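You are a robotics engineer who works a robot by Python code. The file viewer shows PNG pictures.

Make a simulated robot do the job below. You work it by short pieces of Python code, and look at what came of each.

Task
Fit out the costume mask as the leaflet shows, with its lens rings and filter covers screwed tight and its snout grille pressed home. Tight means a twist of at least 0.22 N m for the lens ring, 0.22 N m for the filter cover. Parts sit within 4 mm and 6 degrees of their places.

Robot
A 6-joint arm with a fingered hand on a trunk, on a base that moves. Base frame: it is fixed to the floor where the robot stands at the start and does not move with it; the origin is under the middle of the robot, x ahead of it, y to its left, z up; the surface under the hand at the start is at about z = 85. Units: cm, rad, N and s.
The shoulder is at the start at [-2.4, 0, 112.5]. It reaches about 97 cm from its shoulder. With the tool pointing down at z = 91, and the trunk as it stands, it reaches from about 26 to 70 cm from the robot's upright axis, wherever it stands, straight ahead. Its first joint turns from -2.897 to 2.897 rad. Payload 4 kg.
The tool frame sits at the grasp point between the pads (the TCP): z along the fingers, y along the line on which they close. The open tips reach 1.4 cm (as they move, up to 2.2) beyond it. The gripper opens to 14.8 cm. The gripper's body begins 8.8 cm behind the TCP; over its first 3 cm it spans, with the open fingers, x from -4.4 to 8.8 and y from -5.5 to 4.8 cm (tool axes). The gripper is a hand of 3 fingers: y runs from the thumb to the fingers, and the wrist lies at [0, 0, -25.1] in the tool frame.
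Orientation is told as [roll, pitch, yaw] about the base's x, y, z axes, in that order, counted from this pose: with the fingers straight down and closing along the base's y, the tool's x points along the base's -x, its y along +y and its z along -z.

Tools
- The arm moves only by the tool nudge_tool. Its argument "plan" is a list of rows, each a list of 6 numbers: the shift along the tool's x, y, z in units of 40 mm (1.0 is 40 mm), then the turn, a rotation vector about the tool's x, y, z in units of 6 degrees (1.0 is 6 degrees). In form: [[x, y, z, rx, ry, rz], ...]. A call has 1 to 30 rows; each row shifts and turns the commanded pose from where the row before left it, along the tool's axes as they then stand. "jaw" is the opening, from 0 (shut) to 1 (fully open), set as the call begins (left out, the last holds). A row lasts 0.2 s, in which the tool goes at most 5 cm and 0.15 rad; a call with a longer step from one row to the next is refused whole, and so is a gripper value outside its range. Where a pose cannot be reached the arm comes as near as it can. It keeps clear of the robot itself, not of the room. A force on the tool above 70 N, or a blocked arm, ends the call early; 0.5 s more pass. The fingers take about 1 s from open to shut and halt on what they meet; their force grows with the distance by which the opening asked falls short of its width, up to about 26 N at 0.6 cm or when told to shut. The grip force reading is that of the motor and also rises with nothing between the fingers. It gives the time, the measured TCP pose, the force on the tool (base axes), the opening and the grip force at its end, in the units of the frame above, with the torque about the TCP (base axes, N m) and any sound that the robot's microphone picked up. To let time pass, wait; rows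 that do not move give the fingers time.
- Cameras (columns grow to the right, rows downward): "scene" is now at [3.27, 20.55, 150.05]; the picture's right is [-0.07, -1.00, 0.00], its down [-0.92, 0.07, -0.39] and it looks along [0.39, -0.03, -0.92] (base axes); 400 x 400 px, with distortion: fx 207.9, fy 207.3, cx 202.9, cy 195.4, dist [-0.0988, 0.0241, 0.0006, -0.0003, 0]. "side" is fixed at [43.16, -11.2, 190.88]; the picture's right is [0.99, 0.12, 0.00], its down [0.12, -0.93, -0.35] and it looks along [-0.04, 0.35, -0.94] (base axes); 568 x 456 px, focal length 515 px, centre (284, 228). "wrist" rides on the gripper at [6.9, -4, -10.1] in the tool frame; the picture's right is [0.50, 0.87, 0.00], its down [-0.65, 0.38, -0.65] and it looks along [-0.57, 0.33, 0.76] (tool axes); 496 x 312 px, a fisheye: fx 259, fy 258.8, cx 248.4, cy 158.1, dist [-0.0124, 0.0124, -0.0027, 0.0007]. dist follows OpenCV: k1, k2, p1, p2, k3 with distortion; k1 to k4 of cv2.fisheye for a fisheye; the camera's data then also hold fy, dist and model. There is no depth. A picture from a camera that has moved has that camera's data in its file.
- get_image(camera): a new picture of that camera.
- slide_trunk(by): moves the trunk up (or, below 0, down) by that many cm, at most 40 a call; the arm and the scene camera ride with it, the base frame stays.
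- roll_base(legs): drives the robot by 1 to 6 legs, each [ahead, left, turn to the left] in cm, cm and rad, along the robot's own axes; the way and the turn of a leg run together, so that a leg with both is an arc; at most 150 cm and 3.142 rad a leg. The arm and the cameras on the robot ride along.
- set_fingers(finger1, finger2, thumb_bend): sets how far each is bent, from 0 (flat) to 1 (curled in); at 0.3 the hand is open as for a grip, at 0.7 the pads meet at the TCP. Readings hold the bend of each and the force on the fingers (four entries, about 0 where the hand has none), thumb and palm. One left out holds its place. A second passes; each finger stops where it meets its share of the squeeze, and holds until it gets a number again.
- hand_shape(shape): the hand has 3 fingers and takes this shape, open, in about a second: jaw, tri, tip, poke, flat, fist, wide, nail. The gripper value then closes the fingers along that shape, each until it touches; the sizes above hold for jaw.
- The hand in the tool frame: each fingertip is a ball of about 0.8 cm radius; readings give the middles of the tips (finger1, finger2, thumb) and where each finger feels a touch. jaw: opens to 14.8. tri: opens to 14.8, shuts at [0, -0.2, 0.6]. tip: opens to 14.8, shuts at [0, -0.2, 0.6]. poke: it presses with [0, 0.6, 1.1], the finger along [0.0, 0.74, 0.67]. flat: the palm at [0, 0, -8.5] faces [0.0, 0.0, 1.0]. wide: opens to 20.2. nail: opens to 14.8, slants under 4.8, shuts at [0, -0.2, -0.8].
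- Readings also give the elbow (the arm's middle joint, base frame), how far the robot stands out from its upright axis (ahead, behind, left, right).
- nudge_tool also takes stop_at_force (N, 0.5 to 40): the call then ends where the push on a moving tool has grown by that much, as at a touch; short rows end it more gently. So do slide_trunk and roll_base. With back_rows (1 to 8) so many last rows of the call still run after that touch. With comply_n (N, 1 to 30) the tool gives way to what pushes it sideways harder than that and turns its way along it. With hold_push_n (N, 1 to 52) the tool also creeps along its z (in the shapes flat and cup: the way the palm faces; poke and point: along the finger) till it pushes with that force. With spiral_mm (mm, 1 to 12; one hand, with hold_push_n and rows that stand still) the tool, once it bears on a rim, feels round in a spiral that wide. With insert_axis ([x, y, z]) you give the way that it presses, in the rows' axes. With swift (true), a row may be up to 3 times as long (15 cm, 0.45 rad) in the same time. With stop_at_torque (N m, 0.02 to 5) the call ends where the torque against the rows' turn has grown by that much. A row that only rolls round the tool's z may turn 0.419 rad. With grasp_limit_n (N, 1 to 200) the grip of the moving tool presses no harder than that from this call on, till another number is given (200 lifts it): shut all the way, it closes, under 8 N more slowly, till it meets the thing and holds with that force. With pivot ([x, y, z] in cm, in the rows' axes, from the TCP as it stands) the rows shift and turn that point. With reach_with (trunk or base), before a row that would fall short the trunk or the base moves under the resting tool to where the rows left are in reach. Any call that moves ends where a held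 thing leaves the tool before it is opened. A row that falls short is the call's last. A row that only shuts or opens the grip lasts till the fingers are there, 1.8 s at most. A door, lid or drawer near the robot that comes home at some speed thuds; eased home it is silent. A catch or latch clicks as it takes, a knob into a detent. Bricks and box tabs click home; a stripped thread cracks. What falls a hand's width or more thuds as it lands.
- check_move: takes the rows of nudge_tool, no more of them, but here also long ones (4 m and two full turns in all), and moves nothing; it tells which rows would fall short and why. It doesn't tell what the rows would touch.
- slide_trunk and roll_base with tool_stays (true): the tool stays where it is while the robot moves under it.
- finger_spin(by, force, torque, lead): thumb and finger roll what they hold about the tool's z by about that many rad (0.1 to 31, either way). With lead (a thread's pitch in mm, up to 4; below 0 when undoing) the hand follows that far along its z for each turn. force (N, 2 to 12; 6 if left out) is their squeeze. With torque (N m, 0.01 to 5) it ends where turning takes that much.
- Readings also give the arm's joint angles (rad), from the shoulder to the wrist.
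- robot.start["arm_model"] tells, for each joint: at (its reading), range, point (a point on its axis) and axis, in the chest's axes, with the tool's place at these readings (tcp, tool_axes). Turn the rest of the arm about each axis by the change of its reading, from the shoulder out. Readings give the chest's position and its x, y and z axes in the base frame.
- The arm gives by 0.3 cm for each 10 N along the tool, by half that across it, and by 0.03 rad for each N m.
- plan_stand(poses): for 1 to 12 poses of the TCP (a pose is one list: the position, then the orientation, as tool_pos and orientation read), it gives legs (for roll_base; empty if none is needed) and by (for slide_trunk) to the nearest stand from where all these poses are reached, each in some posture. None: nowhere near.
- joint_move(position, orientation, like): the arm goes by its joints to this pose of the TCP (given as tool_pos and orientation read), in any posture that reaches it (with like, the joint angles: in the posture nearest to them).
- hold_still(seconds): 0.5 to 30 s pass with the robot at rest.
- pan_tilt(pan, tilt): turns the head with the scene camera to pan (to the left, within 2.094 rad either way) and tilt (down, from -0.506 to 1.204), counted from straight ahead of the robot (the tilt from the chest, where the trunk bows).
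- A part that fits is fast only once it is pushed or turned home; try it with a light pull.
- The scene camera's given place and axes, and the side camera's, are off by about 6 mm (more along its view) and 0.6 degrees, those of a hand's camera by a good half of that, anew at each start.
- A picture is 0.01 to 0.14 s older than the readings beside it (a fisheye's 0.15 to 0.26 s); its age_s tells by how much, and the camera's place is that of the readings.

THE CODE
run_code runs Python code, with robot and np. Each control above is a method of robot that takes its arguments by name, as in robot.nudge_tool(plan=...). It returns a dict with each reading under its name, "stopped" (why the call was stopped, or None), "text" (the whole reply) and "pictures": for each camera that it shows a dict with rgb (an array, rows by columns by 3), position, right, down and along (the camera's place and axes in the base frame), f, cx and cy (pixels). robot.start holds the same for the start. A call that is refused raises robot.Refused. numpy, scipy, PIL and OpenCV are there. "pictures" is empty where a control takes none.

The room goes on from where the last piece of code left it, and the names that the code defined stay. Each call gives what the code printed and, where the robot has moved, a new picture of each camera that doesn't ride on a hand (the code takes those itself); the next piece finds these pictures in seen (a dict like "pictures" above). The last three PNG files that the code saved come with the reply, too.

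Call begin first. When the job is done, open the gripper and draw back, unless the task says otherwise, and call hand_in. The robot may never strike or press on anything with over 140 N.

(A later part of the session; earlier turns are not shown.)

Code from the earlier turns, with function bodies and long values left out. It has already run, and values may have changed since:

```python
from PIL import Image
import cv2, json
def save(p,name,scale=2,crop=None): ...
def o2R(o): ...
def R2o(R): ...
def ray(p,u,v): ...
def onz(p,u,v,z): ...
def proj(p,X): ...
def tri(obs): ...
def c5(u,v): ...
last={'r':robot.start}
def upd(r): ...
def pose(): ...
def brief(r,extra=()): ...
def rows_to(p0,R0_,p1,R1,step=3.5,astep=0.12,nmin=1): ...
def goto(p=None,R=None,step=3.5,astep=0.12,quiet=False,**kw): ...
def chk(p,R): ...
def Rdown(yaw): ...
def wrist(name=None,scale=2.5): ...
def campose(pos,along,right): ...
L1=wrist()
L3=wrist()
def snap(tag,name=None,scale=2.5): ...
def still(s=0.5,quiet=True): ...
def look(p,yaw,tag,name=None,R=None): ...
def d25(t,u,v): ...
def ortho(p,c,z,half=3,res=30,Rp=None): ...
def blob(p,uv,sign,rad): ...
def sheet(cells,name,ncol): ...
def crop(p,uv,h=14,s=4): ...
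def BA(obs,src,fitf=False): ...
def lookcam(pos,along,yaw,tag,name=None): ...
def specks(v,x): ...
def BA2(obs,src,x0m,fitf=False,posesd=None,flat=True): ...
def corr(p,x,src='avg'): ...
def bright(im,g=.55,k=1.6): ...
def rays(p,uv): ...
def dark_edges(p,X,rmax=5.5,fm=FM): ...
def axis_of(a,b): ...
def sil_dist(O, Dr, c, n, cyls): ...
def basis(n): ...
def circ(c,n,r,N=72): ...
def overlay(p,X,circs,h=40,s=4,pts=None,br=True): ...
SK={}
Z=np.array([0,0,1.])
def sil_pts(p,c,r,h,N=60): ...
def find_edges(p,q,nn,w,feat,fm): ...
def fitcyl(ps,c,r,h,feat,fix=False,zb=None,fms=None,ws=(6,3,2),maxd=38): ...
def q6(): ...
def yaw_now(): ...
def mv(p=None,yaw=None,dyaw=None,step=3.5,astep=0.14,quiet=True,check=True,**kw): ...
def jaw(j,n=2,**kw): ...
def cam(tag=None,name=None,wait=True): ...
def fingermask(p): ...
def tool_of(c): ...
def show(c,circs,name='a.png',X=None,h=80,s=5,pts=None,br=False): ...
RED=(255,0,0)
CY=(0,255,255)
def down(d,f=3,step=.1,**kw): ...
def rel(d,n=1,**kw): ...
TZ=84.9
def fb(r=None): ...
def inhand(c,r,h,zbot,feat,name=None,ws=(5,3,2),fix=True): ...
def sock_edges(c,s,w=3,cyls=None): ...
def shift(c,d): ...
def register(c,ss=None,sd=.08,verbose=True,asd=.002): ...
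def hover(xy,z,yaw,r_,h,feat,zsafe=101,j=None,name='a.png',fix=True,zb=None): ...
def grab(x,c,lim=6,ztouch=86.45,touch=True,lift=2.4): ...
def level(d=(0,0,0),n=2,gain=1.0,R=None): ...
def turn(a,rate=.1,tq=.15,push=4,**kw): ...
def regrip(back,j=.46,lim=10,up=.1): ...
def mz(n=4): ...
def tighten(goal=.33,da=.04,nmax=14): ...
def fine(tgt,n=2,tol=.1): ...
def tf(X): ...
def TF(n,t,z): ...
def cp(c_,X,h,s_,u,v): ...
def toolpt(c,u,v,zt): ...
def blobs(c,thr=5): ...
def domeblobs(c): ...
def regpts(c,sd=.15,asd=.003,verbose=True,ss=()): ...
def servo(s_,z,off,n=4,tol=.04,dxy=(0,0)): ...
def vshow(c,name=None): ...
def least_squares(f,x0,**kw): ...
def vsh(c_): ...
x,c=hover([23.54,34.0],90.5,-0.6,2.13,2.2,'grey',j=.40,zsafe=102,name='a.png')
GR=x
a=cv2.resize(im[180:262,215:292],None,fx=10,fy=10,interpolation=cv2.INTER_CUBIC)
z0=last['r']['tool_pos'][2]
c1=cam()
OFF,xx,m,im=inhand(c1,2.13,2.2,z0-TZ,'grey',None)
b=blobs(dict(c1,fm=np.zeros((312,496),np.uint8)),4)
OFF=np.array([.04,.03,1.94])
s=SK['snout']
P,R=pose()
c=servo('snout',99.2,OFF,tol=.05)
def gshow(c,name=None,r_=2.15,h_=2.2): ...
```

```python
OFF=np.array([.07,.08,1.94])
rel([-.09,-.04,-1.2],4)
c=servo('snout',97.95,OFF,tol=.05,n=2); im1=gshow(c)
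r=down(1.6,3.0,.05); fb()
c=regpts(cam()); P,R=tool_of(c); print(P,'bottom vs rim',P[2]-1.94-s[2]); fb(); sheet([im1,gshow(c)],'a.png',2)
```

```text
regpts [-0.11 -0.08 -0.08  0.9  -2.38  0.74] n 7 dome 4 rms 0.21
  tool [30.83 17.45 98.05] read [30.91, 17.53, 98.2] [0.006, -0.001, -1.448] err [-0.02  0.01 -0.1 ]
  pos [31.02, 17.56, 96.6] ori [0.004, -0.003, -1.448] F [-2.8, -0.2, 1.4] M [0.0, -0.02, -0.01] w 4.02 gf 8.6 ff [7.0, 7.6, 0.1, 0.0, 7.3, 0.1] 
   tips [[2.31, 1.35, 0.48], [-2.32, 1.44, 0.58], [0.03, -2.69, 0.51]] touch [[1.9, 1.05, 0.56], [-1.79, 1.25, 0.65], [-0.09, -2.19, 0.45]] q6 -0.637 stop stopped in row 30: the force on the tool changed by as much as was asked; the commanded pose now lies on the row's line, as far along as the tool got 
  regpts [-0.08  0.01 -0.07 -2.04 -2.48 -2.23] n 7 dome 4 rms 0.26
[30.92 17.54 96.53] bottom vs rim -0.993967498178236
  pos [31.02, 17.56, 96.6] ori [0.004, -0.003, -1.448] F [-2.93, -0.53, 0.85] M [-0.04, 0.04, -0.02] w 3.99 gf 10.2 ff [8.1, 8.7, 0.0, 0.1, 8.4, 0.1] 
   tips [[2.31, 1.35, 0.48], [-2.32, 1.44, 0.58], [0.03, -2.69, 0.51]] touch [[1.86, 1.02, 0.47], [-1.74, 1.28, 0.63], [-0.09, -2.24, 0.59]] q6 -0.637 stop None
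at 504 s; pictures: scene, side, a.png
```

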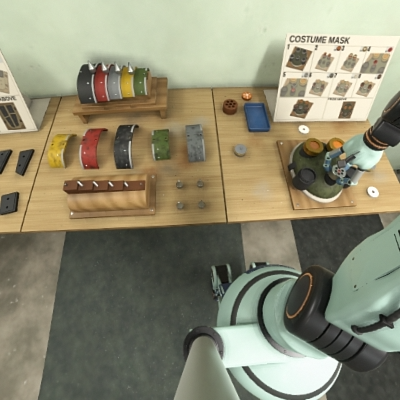

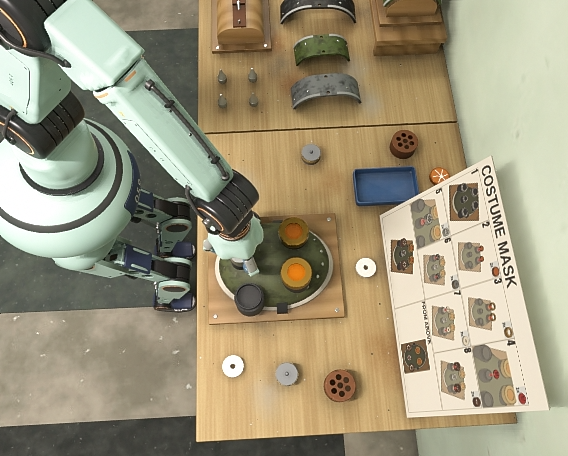

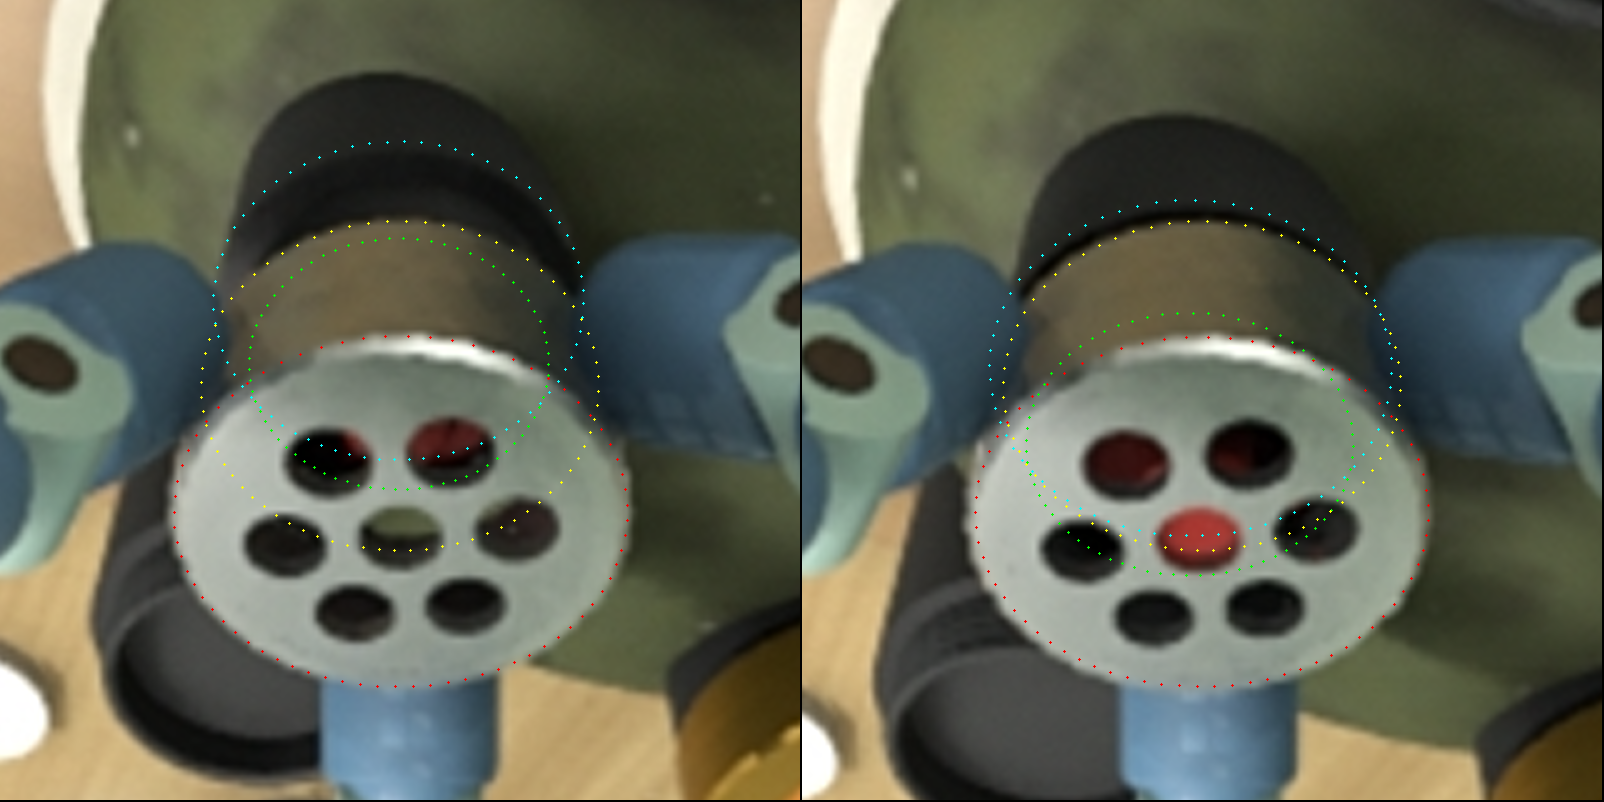

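```python
rel([-.05,-.01,0],1,grasp_limit_n=18)
for F in(6,12,18):
    r=upd(robot.nudge_tool(plan=[[0]*6]*8,hold_push_n=F)); fb(); print([l for l in r['text'].split('\n') if l.split(':')[0] not in robot.start and not l.startswith(('touch','joints allow','mean'))])
c=regpts(cam()); P,R=tool_of(c); print(P,'bottom vs rim',P[2]-1.94-s[2]); gshow(c,'b.png');
```

```text
pos [30.98, 17.5, 96.46] ori [0.008, -0.002, -1.449] F [-1.42, -1.27, 5.34] M [0.0, -0.01, -0.03] w 3.96 gf 17.6 ff [15.6, 18.3, 0.0, 0.1, 16.4, 0.0] 
   tips [[2.16, 1.41, 0.52], [-2.16, 1.36, 0.66], [-0.01, -2.62, 0.56]] touch [[2.01, 1.05, 0.48], [-1.75, 1.16, 0.56], [-0.13, -2.18, 0.47]] q6 -0.639 stop None 
['heard: snap']
  pos [31.01, 17.51, 96.41] ori [0.008, -0.002, -1.449] F [-2.63, -2.95, 10.34] M [-0.04, 0.03, -0.06] w 4.0 gf 17.9 ff [15.5, 18.4, 0.0, 0.1, 18.0, 0.0] 
   tips [[2.16, 1.41, 0.52], [-2.16, 1.36, 0.66], [-0.02, -2.74, 0.57]] touch [[1.91, 1.04, 0.52], [-1.82, 1.23, 0.55], [-0.17, -2.18, 0.54]] q6 -0.637 stop None 
[]
  pos [31.01, 17.6, 96.37] ori [0.008, -0.002, -1.451] F [-1.81, -2.01, 16.68] M [-0.06, 0.04, 0.01] w 4.13 gf 18.1 ff [18.1, 19.6, 0.1, 0.1, 20.4, 0.0] 
   tips [[2.16, 1.23, 0.46], [-2.31, 1.33, 0.52], [-0.02, -2.74, 0.57]] touch [[1.88, 0.94, 0.4], [-1.8, 1.17, 0.48], [-0.14, -2.22, 0.48]] q6 -0.637 stop None 
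[]
  regpts [-0.15 -0.07 -0.    1.13 -2.29  1.87] n 7 dome 4 rms 0.27
[30.86 17.52 96.4 ] bottom vs rim -1.1242781238887432
at 511 s; pictures: scene, side, b.png
```

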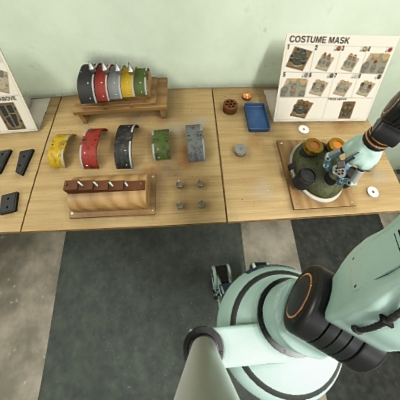

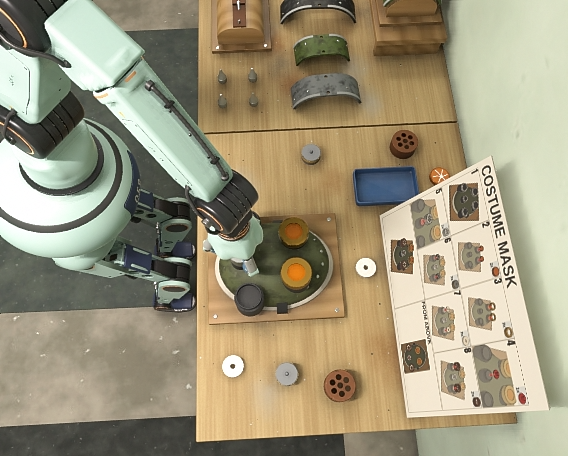

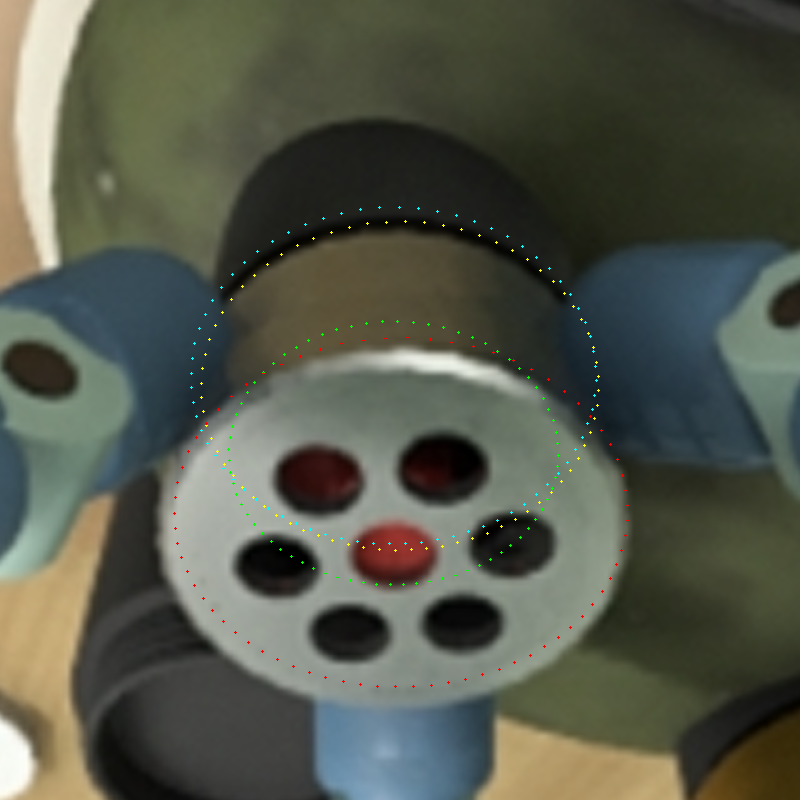

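```python
def heard(r): return [l for l in r['text'].split('\n') if l.startswith('heard')]
for i in range(12):
    r=upd(robot.nudge_tool(plan=[[0,0,-(.15 if last['r'].get('mean force',[0,0,0])[2]>5 else .05)/4,0,0,0]]+[[0]*6]*4)); print(r['tool_pos'],r['mean force'],heard(r))
    if r['mean force'][2]<-1.8: break
r=upd(robot.nudge_tool(plan=[[0]*6]*8,hold_push_n=9)); fb(); print(heard(r))
rel([0,0,.25],2); r=jaw(.38,4); fb(); print(heard(r))
rel([0,0,4],4); c=regpts(cam())
x,E,m=fitcyl([c],s[:2],2.15,2.2,'grey',fix=True,zb=s[2]-1.05); print(x,m)
show(c,[(circ(s[:3]+Z*1.15,Z,2.15),RED),(circ(s[:3]-Z*1.05,Z,2.15),CY)],'a.png');
```

```text
[31.0, 17.57, 96.42] [-0.98, -0.37, 12.64] []
[30.94, 17.48, 96.52] [-1.34, 0.28, 10.79] []
[30.94, 17.48, 96.54] [-0.96, 0.07, 7.86] []
[30.94, 17.49, 96.57] [-0.6, -0.01, 3.18] []
[30.93, 17.48, 96.57] [-0.44, -0.11, 3.08] []
[30.98, 17.55, 96.55] [-0.52, -0.36, 0.26] []
[30.98, 17.55, 96.55] [-0.2, -0.32, 0.65] []
[31.0, 17.58, 96.58] [-1.56, -2.51, -2.18] []
  pos [31.01, 17.58, 96.51] ori [0.006, 0.0, -1.45] F [-3.12, -2.34, 8.13] M [-0.01, 0.01, -0.02] w 4.07 gf 18.4 ff [15.6, 17.4, 0.1, 0.0, 18.3, 0.0] 
   tips [[2.18, 1.42, 0.57], [-2.36, 1.46, 0.52], [0.04, -2.73, 0.52]] touch [[1.77, 0.99, 0.53], [-1.8, 1.28, 0.55], [-0.07, -2.21, 0.53]] q6 -0.635 stop None 
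[]
  pos [30.97, 17.56, 96.58] ori [0.006, 0.001, -1.448] F [-0.17, -0.2, 0.06] M [0.02, -0.05, 0.02] w 5.6 gf 0.1 ff [0.0, 0.0, 0.0, 0.0, 0.0, 0.0] 
   tips [[3.1, 1.85, 0.58], [-3.22, 1.76, 0.58], [-0.04, -3.57, 0.62]] touch None q6 -0.642 stop None 
[]
  regpts [-0.06 -0.    0.03  0.35 -0.96  0.98] n 8 dome 6 rms 0.20
[31.01 17.42  2.23  2.2 ] 0.015431293615024407
at 526 s; pictures: scene, side, a.png
```

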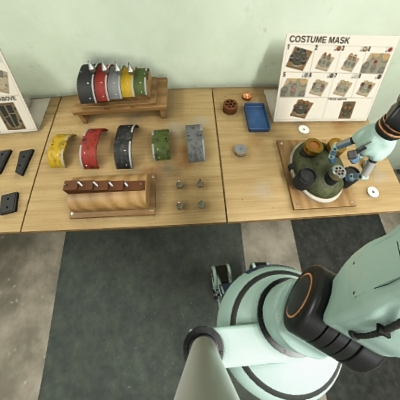

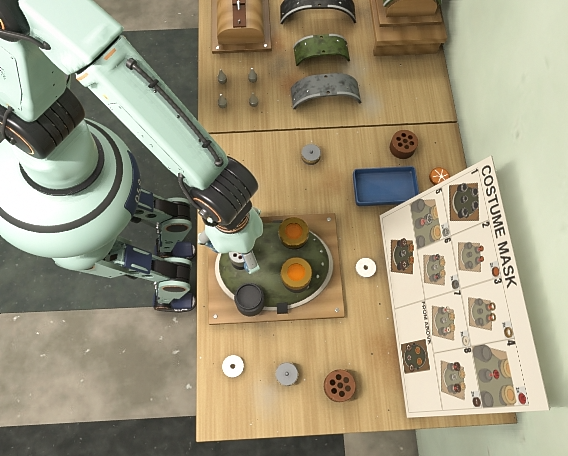

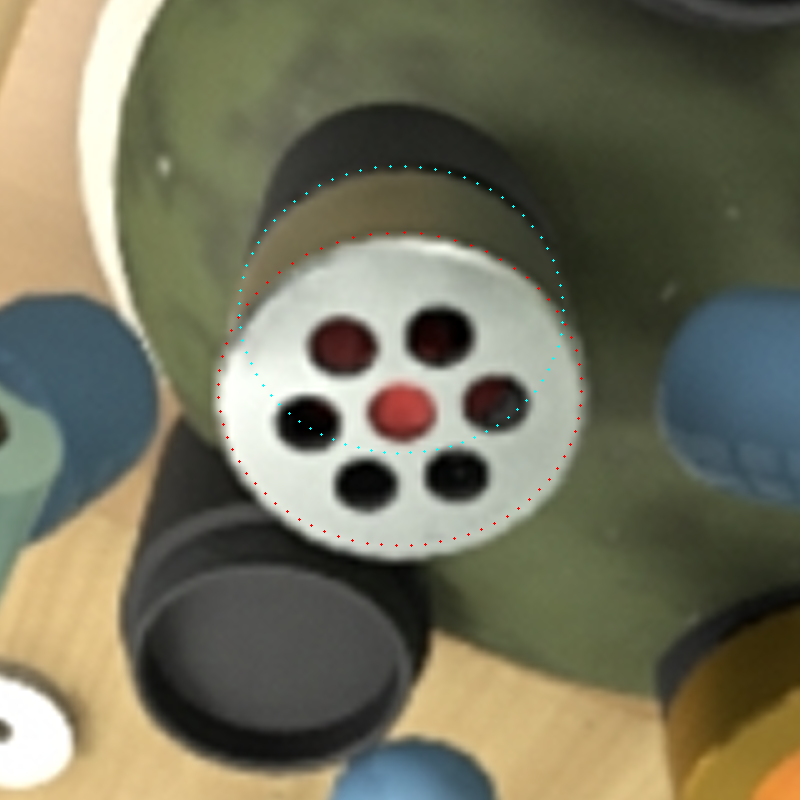

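```python
x,c=hover([42.02,46.24],90.5,-1.0,2.17,2.05,'grey',j=.40,zsafe=102,name='a.png'); CA=x
```

```text
fit [42.1  46.21  2.17  2.05] 0.017 55 tool [42.17 46.43 90.63] [42.21, 46.51, 90.64]
at 531 s; pictures: scene, side, a.png
```

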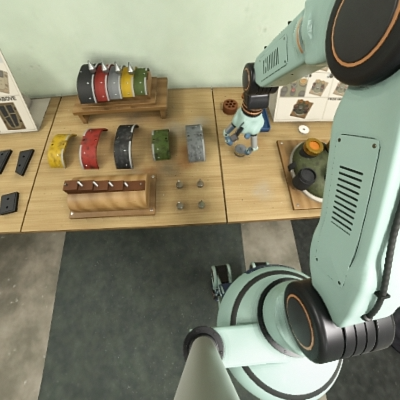

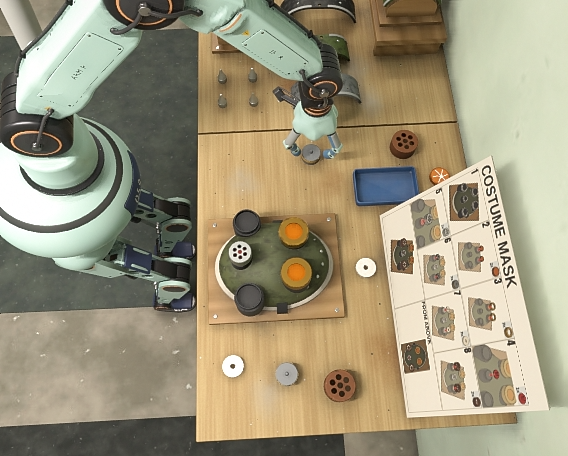

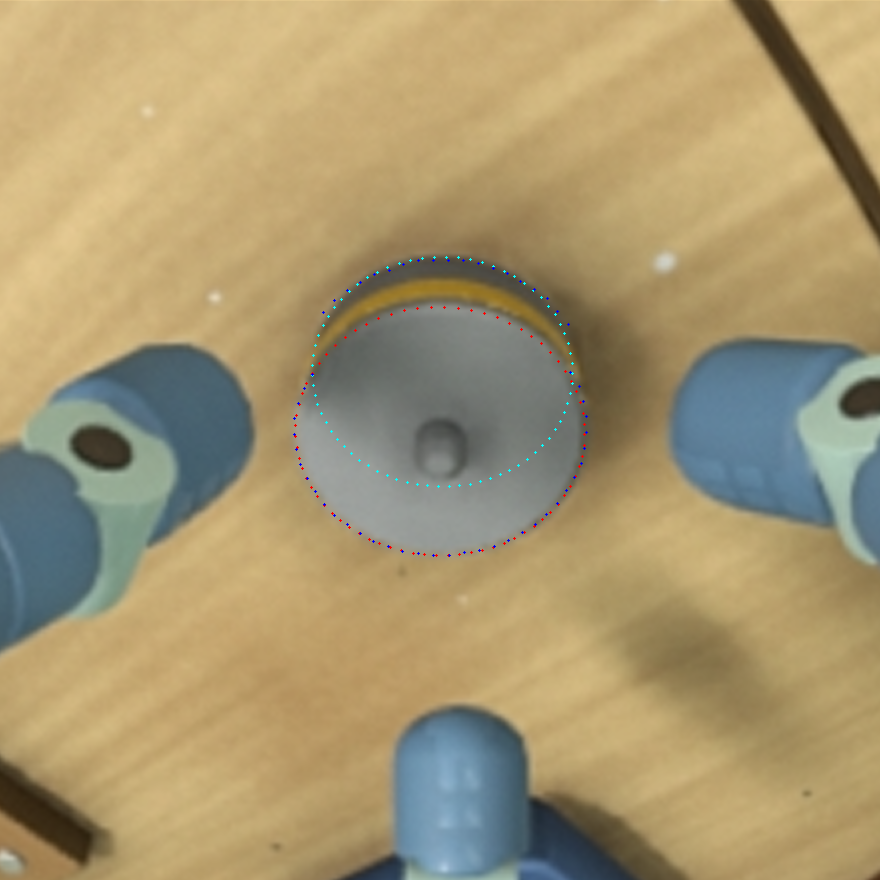

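```python
fine([CA[0],CA[1],87.08]); z0=last['r']['tool_pos'][2]
jaw(0,4,grasp_limit_n=8); fb()
rel([0,0,3],4); fb()
c1=cam(); OFF,xx,m,im=inhand(c1,2.17,1.95,z0-TZ,'grey','b.png',fix=False); print(OFF,xx,z0)
```

```text
fine [42.18 46.43 90.69] [ 4.4  1.1 -1. ] err [-0.08 -0.22 -3.61]
  fine [42.02 46.14 87.2 ] [ 4.9  1.3 -1. ] err [ 0.08  0.08 -0.12]
  fine [41.99 46.14 87.23] [ 5.5  1.8 -1. ] err [ 0.11  0.08 -0.15]
  pos [41.96, 46.17, 87.22] ori [0.006, 0.001, -0.999] F [0.0, -0.03, 0.21] M [-0.02, -0.01, 0.01] w 3.91 gf 8.1 ff [7.2, 7.0, 0.0, 0.0, 7.1, 0.0] 
   tips [[2.46, 1.37, 0.52], [-2.46, 1.43, 0.44], [0.04, -2.5, 0.53]] touch [[2.04, 1.18, 0.52], [-1.97, 1.14, 0.53], [0.01, -1.89, 0.57]] q6 -0.311 stop None 
  pos [42.07, 46.12, 89.95] ori [0.006, 0.001, -0.999] F [-1.1, 0.5, 0.1] M [0.01, 0.0, 0.0] w 3.91 gf 7.9 ff [7.3, 7.2, 0.1, 0.0, 7.1, 0.0] 
   tips [[2.46, 1.37, 0.52], [-2.46, 1.43, 0.44], [0.04, -2.5, 0.53]] touch [[2.01, 1.25, 0.48], [-1.89, 1.24, 0.58], [0.03, -1.91, 0.57]] q6 -0.312 stop None 
[-0.01  0.34  2.33] [0.01 0.34 2.18 2.06] 87.23
at 538 s; pictures: scene, side, b.png
```

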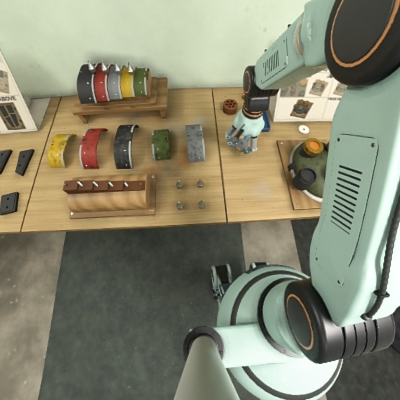

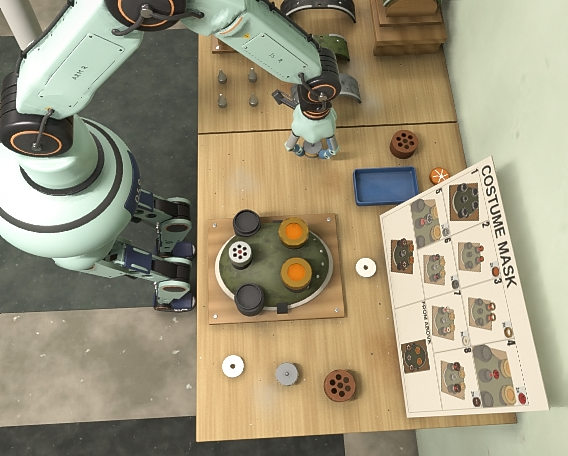

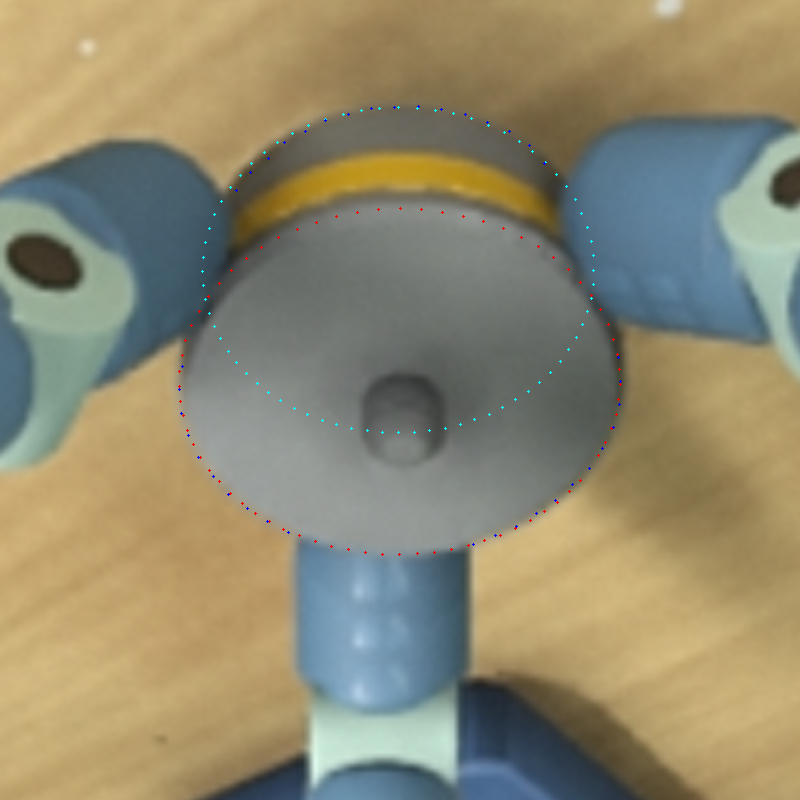

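```python
OFF=np.array([0.0,.32,2.33]); s=SK['filL']
P,R=pose(); mv([P[0],P[1],102]); mv([*s[:2],102],-1.01); 
c=servo('filL',96.4,OFF,tol=.05); gshow(c,'a.png',2.17,2.03); fb(); save(c,'w.png',2.5)
```

```text
regpts [-0.04  0.01 -0.05  1.74 -1.84  1.17] n 9 dome 2 rms 0.25
  tool [ 30.54  25.61 101.64] read [30.57, 25.58, 101.69] [0.001, 0.0, -1.007] err [-0.13 -0.38 -5.24]
  regpts [-0.12 -0.03  0.03 -0.97 -2.31  0.77] n 11 dome 3 rms 0.28
  tool [30.55 25.24 96.73] read [30.59, 25.21, 96.68] [0.001, 0.0, -1.007] err [-0.15 -0.01 -0.33]
  regpts [-0.11 -0.04 -0.05  0.66 -0.78  1.76] n 10 dome 3 rms 0.29
  tool [30.45 25.22 96.36] read [30.37, 25.22, 96.42] [0.001, 0.0, -1.007] err [-0.05  0.02  0.04]
  pos [30.37, 25.22, 96.42] ori [0.001, 0.0, -1.007] F [-0.3, -0.04, -0.38] M [0.0, 0.0, 0.01] w 3.84 gf 5.3 ff [5.4, 5.2, 0.1, 0.0, 4.5, 0.0] 
   tips [[2.54, 1.54, 0.56], [-2.45, 1.42, 0.56], [0.04, -2.5, 0.53]] touch [[1.98, 1.26, 0.58], [-1.93, 1.22, 0.58], [0.01, -1.86, 0.61]] q6 -0.873 stop None
at 544 s; pictures: scene, side, a.png, w.png
```

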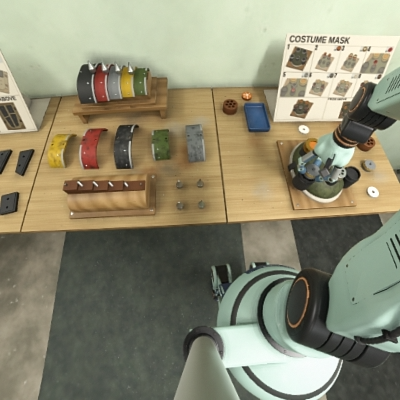

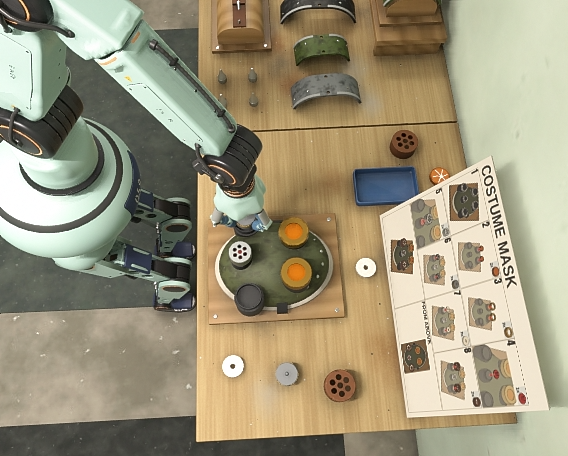

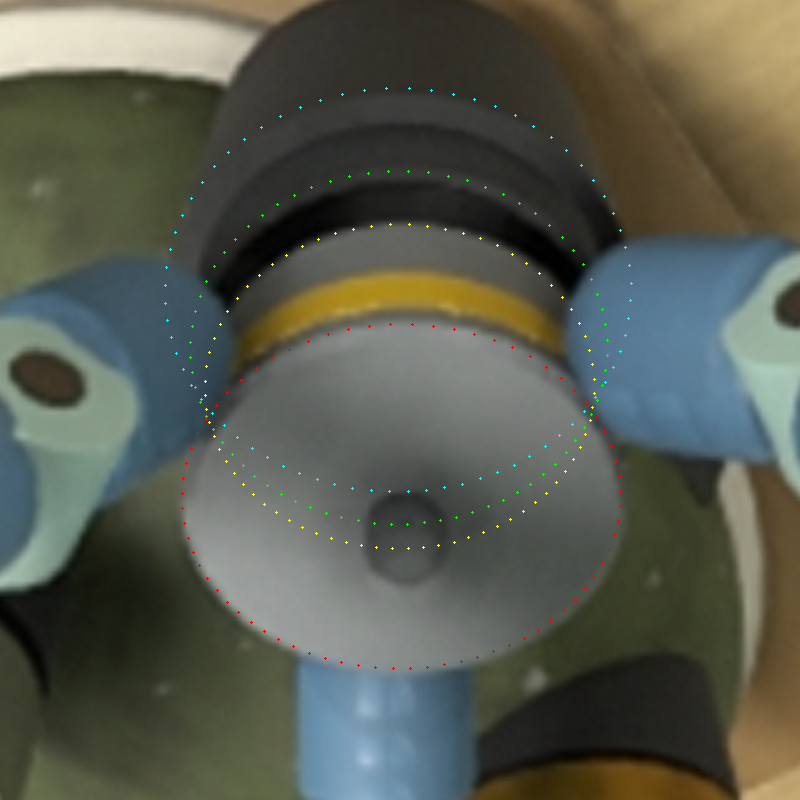

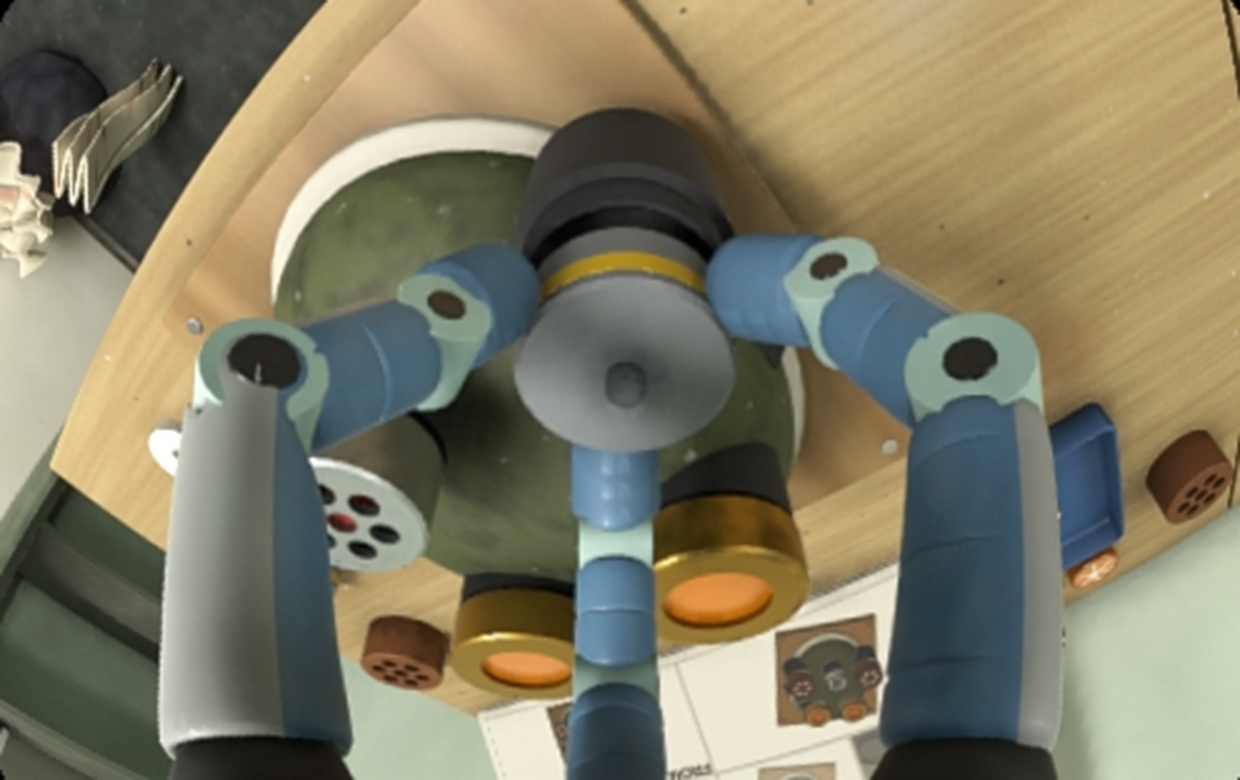

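```python
r=down(2.0,2.5,.05); fb()
c=regpts(cam()); P,R=tool_of(c); print(P,'bottom vs rim',P[2]-OFF[2]-s[2],s[:2]-(P+R@OFF)[:2]); fb(); gshow(c,'b.png',2.17,2.03);
```

```text
pos [30.48, 25.18, 94.93] ori [0.001, 0.0, -1.007] F [1.1, -0.6, 0.1] M [-0.01, -0.03, 0.02] w 3.96 gf 7.5 ff [6.4, 7.4, 0.0, 0.0, 5.7, 0.0] 
   tips [[2.54, 1.54, 0.56], [-2.38, 1.41, 0.48], [0.04, -2.5, 0.53]] touch [[1.85, 1.33, 0.53], [-1.87, 1.2, 0.59], [0.05, -1.86, 0.61]] q6 -0.88 stop stopped in row 5: the force on the tool changed by as much as was asked; the commanded pose now lies on the row's line, as far along as the tool got 
  regpts [-0.07 -0.03 -0.05 -0.18 -2.21  1.4 ] n 11 dome 4 rms 0.25
[30.42 25.17 94.85] bottom vs rim -0.8087421987811609 [-0.01  0.07]
  pos [30.48, 25.18, 94.93] ori [0.001, 0.0, -1.007] F [0.0, -0.22, 0.26] M [-0.04, -0.02, 0.0] w 3.96 gf 8.0 ff [6.7, 7.6, 0.0, 0.0, 5.9, 0.1] 
   tips [[2.54, 1.54, 0.56], [-2.44, 1.44, 0.61], [0.04, -2.5, 0.53]] touch [[1.87, 1.32, 0.49], [-1.92, 1.22, 0.63], [-0.02, -1.86, 0.63]] q6 -0.88 stop None
at 553 s; pictures: scene, side, b.png
```

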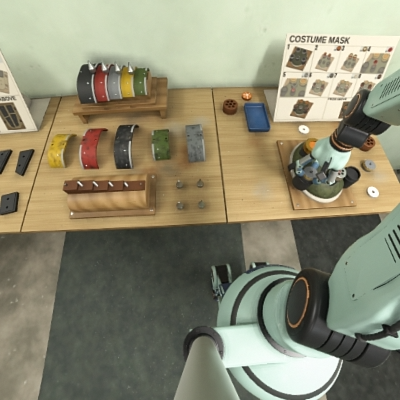

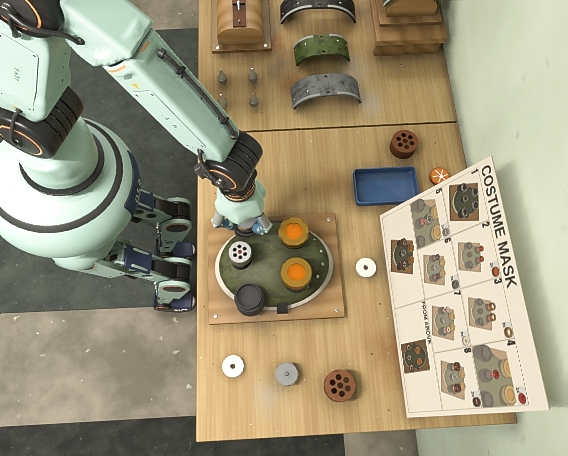

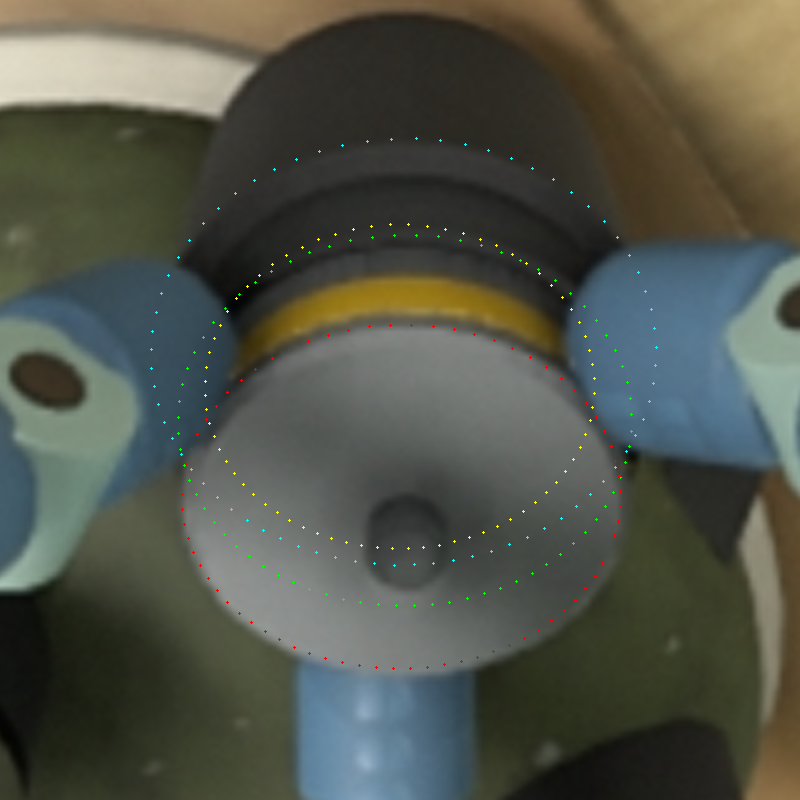

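```python
r=jaw(.37,4); fb(); print(heard(r))
rel([0,0,5],4); c=regpts(cam())
im1=show(c,[(circ(s[:3]+Z*1.2,Z,2.17),RED),(circ(s[:3],Z,2.4),CY)],None,h=110,s=4)
x,c=hover([42.6,-3.3],90.5,-1.6,2.17,2.03,'grey',j=.40,zsafe=102,name='a.png'); CA=x
Image.fromarray(im1).save('c.png')
```

```text
pos [30.48, 25.17, 94.92] ori [0.001, 0.0, -1.007] F [-0.14, -0.1, 0.13] M [0.0, 0.01, 0.0] w 5.55 gf 0.0 ff [0.1, 0.1, 0.0, 0.1, 0.0, 0.0] 
   tips [[2.95, 1.77, 0.48], [-2.97, 1.83, 0.59], [-0.04, -3.55, 0.54]] touch None q6 -0.88 stop None 
[]
  regpts [-0.13 -0.1  -0.03  1.27 -0.85  1.6 ] n 15 dome 7 rms 0.26
fit [42.65 -2.9   2.17  2.03] 0.018 55 tool [42.92 -2.99 90.46] [42.95, -3.1, 90.51]
at 561 s; pictures: scene, side, a.png, c.png
```

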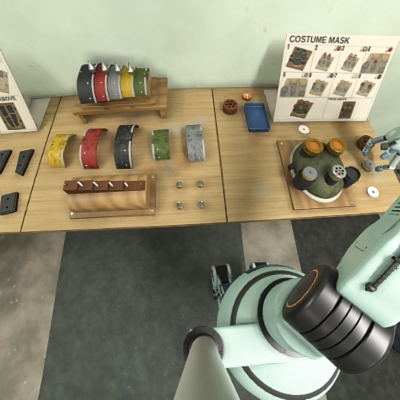

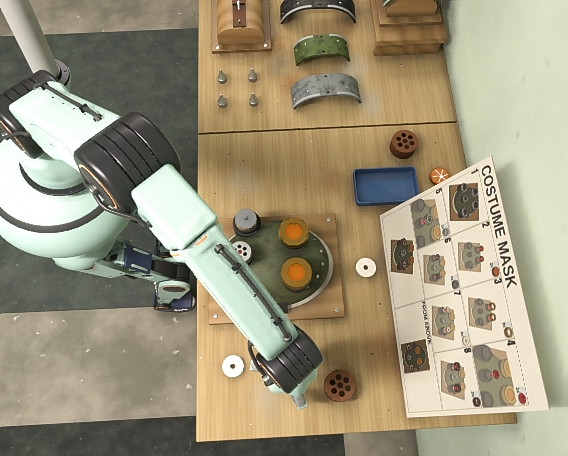

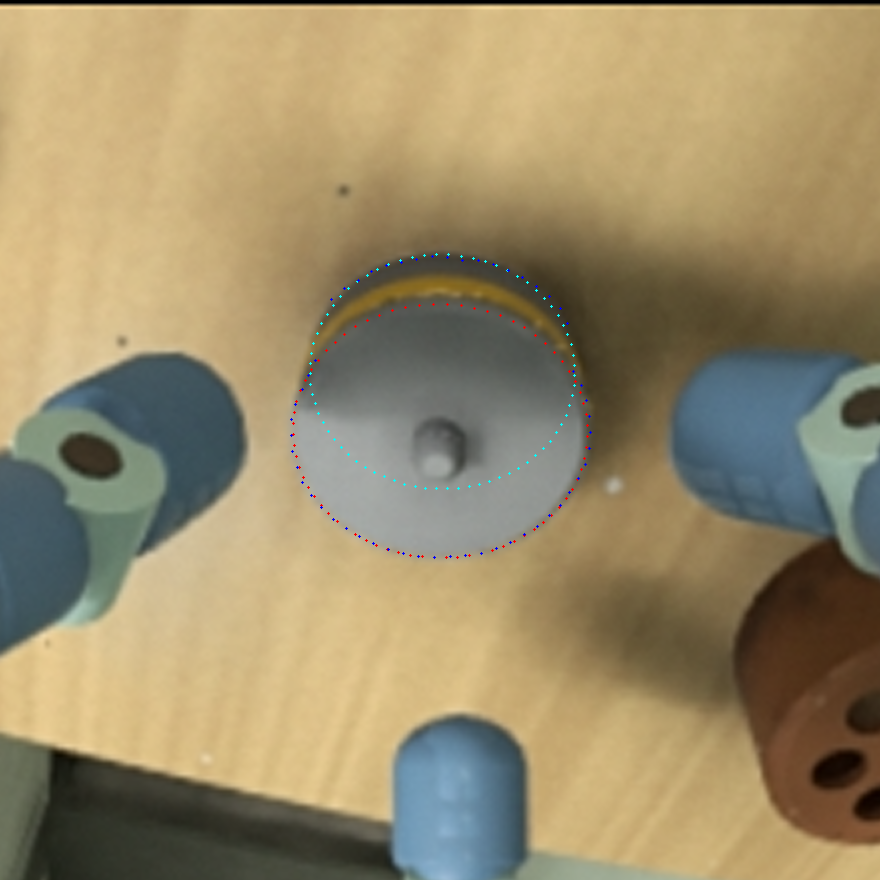

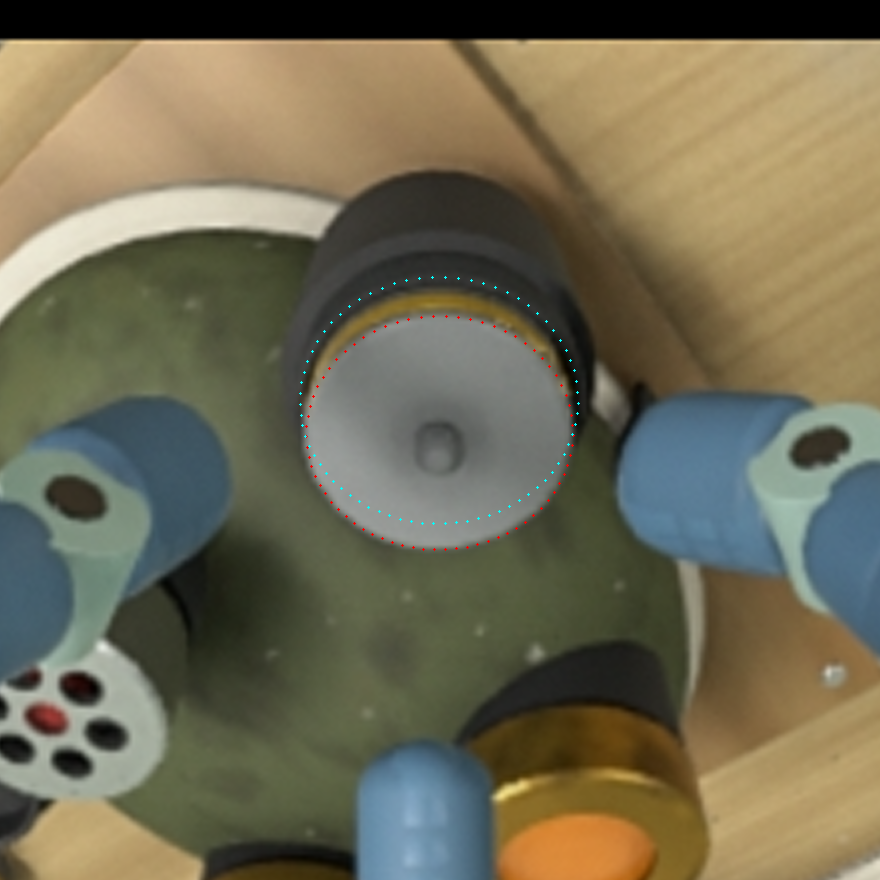

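```python
fine([CA[0],CA[1]+.04,87.15]); z0=last['r']['tool_pos'][2]
jaw(0,4,grasp_limit_n=8); fb()
rel([0,0,3],4); fb()
c1=cam(); OFF,xx,m,im=inhand(c1,2.17,2.03,z0-TZ,'grey',None); print(OFF,xx,z0)
assert 3.7<last['r']['width']<4.5
s=SK['filR']
P,R=pose(); mv([P[0],P[1],102]); mv([*s[:2],102],0.33); 
c=servo('filR',96.4,OFF,tol=.05); sheet([im,gshow(c,None,2.17,2.03)],'a.png',2); fb()
```

```text
fine [42.92 -2.99 90.54] [ 4.  -1.3 -1.6] err [-0.27  0.12 -3.39]
  fine [42.63 -2.99 86.96] [ 3.5 -2.3 -1.6] err [0.02 0.12 0.19]
  fine [42.54 -2.93 87.31] [ 2.6 -1.5 -1.6] err [ 0.11  0.06 -0.16]
  pos [42.54, -2.93, 87.29] ori [0.004, -0.002, -1.596] F [-0.04, -0.08, 0.12] M [0.03, 0.0, -0.01] w 4.17 gf 7.9 ff [6.8, 6.6, 0.1, 0.0, 6.2, 0.0] 
   tips [[2.39, 1.4, 0.52], [-2.3, 1.34, 0.6], [-0.05, -2.73, 0.45]] touch [[1.94, 1.25, 0.56], [-1.78, 1.1, 0.54], [0.01, -2.19, 0.54]] q6 -0.695 stop None 
  pos [42.47, -3.05, 90.31] ori [0.004, -0.002, -1.596] F [0.6, -0.6, -0.2] M [0.0, 0.01, 0.06] w 4.17 gf 7.9 ff [6.6, 6.5, 0.0, 0.1, 6.2, 0.0] 
   tips [[2.39, 1.4, 0.52], [-2.3, 1.34, 0.6], [-0.05, -2.73, 0.45]] touch [[1.92, 1.22, 0.5], [-1.82, 1.13, 0.59], [0.04, -2.2, 0.51]] q6 -0.695 stop None 
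[0.02 0.12 2.4 ] [-0.02  0.12  2.2   2.03] 87.3
  regpts [-0.03 -0.09 -0.   -0.01  0.66  0.9 ] n 5 dome 2 rms 0.47
  tool [ 33.28  10.19 102.13] read [33.36, 10.31, 102.23] [0.004, 0.003, 0.322] err [ 0.29 -0.23 -5.73]
  regpts [ 0.04  0.01  0.02  1.71  3.49 -3.49] n 7 dome 3 rms 0.32
  tool [33.82 10.11 96.16] read [33.76, 10.1, 96.2] [0.004, 0.003, 0.322] err [-0.24 -0.15  0.24]
  regpts [ 0.02 -0.06  0.05  0.88  3.86 -2.62] n 5 dome 2 rms 0.26
  tool [33.6   9.84 96.51] read [33.58, 9.89, 96.5] [0.004, 0.003, 0.322] err [-0.01  0.12 -0.11]
  regpts [-0.03 -0.05 -0.01  0.3   2.68 -2.33] n 5 dome 2 rms 0.20
  tool [33.47  9.83 96.52] read [33.46, 9.86, 96.52] [0.004, 0.003, 0.322] err [ 0.11  0.13 -0.12]
  regpts [ 0.04 -0.04  0.06  1.1   2.09 -1.09] n 4 dome 2 rms 0.16
  tool [33.59 10.06 96.59] read [33.48, 10.04, 96.59] [0.004, 0.003, 0.322] err [-0.01 -0.1  -0.19]
  pos [33.48, 10.04, 96.59] ori [0.004, 0.003, 0.322] F [0.31, -0.04, 0.08] M [0.0, 0.0, 0.01] w 4.15 gf 8.4 ff [6.3, 6.5, 0.1, 0.0, 6.0, 0.0] 
   tips [[2.51, 1.4, 0.54], [-2.3, 1.34, 0.6], [-0.05, -2.73, 0.45]] touch [[1.91, 1.2, 0.53], [-1.79, 1.11, 0.57], [0.03, -2.21, 0.49]] q6 -2.527 stop None
at 578 s; pictures: scene, side, a.png
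```

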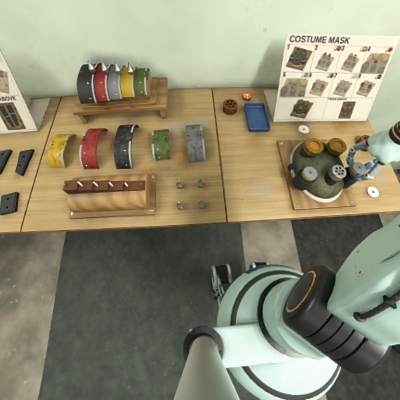

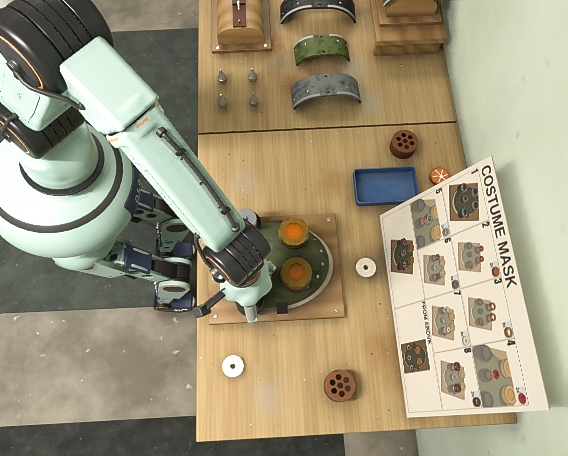

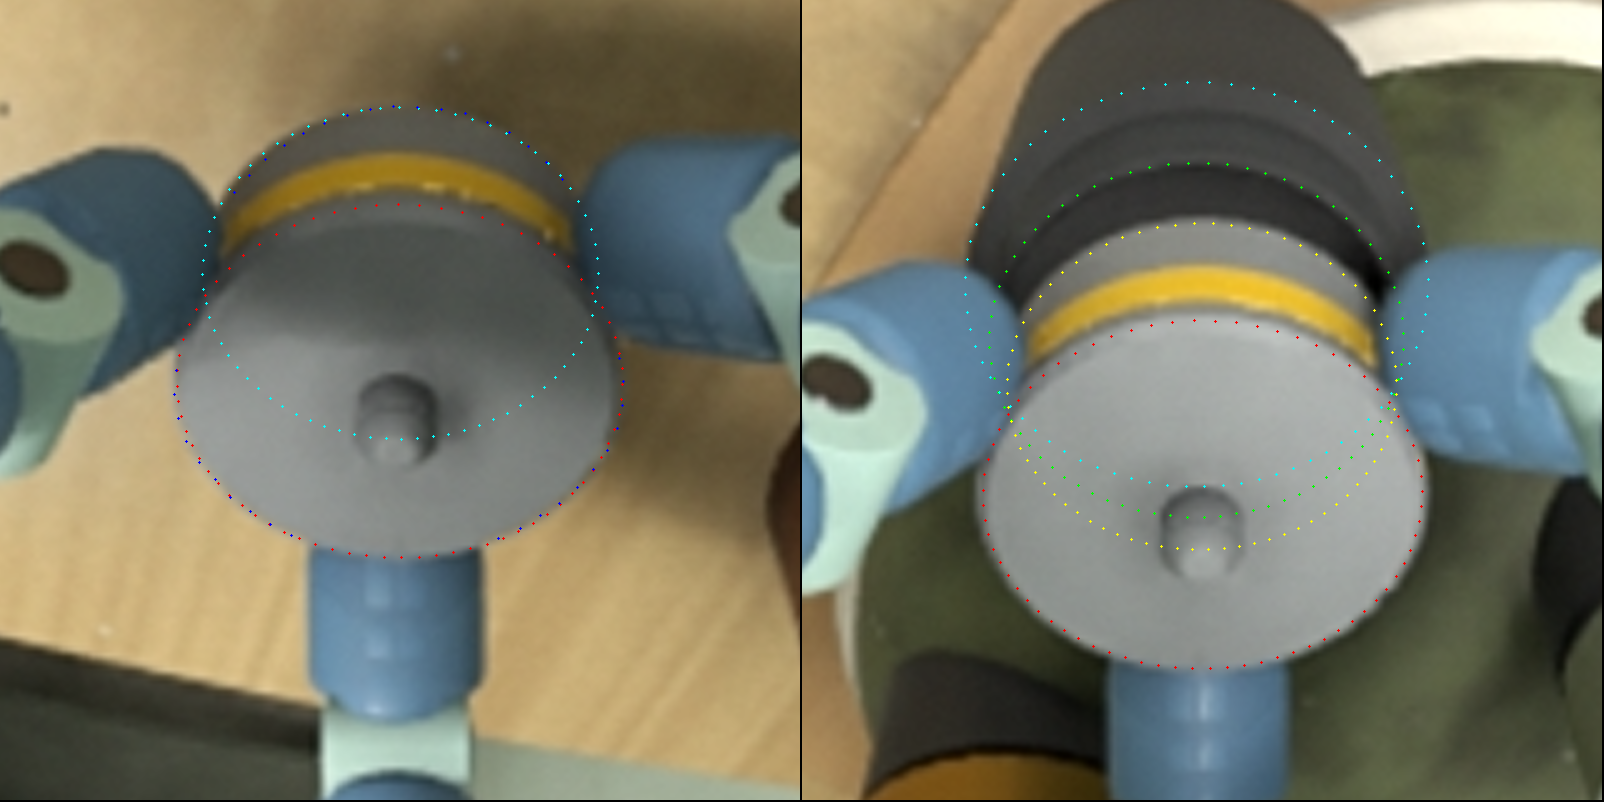

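```python
rel([.04,-.06,-.5],3)
c=regpts(cam()); P,R=tool_of(c); print(P,s[:2]-(P+R@OFF)[:2]); im1=gshow(c,None,2.17,2.03)
r=down(1.6,2.5,.05); fb()
c=regpts(cam()); P,R=tool_of(c); print(P,'bottom vs rim',P[2]-OFF[2]-s[2],s[:2]-(P+R@OFF)[:2]); fb(); sheet([im1,gshow(c,None,2.17,2.03)],'b.png',2)
```

```text
regpts [ 0.08  0.08  0.03  0.36  6.24 -4.07] n 7 dome 3 rms 0.33
[33.78 10.02 96.09] [-0.19 -0.05]
  pos [33.7, 9.98, 94.84] ori [0.004, 0.003, 0.322] F [-1.0, 0.1, 0.4] M [0.03, 0.02, -0.01] w 4.13 gf 7.6 ff [7.7, 7.8, 0.0, 0.0, 6.0, 0.0] 
   tips [[2.36, 1.44, 0.48], [-2.3, 1.28, 0.48], [-0.05, -2.73, 0.45]] touch [[1.95, 1.31, 0.66], [-1.78, 1.08, 0.6], [-0.01, -2.05, 0.49]] q6 -2.532 stop stopped in row 30: the force on the tool changed by as much as was asked; the commanded pose now lies on the row's line, as far along as the tool got 
  regpts [ 0.05  0.01  0.05  2.38  2.19 -2.94] n 7 dome 3 rms 0.38
[33.71  9.97 94.82] bottom vs rim -0.9222100404381166 [-0.13 -0.02]
  pos [33.72, 9.95, 94.84] ori [0.006, 0.005, 0.322] F [-1.16, 1.06, 0.23] M [0.0, 0.01, -0.01] w 4.15 gf 7.3 ff [8.3, 7.7, 0.0, 0.0, 5.4, 0.0] 
   tips [[2.36, 1.44, 0.48], [-2.3, 1.28, 0.48], [-0.05, -2.73, 0.45]] touch [[1.98, 1.37, 0.65], [-1.73, 1.03, 0.58], [-0.03, -2.15, 0.46]] q6 -2.532 stop None
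at 586 s; pictures: scene, side, b.png
```

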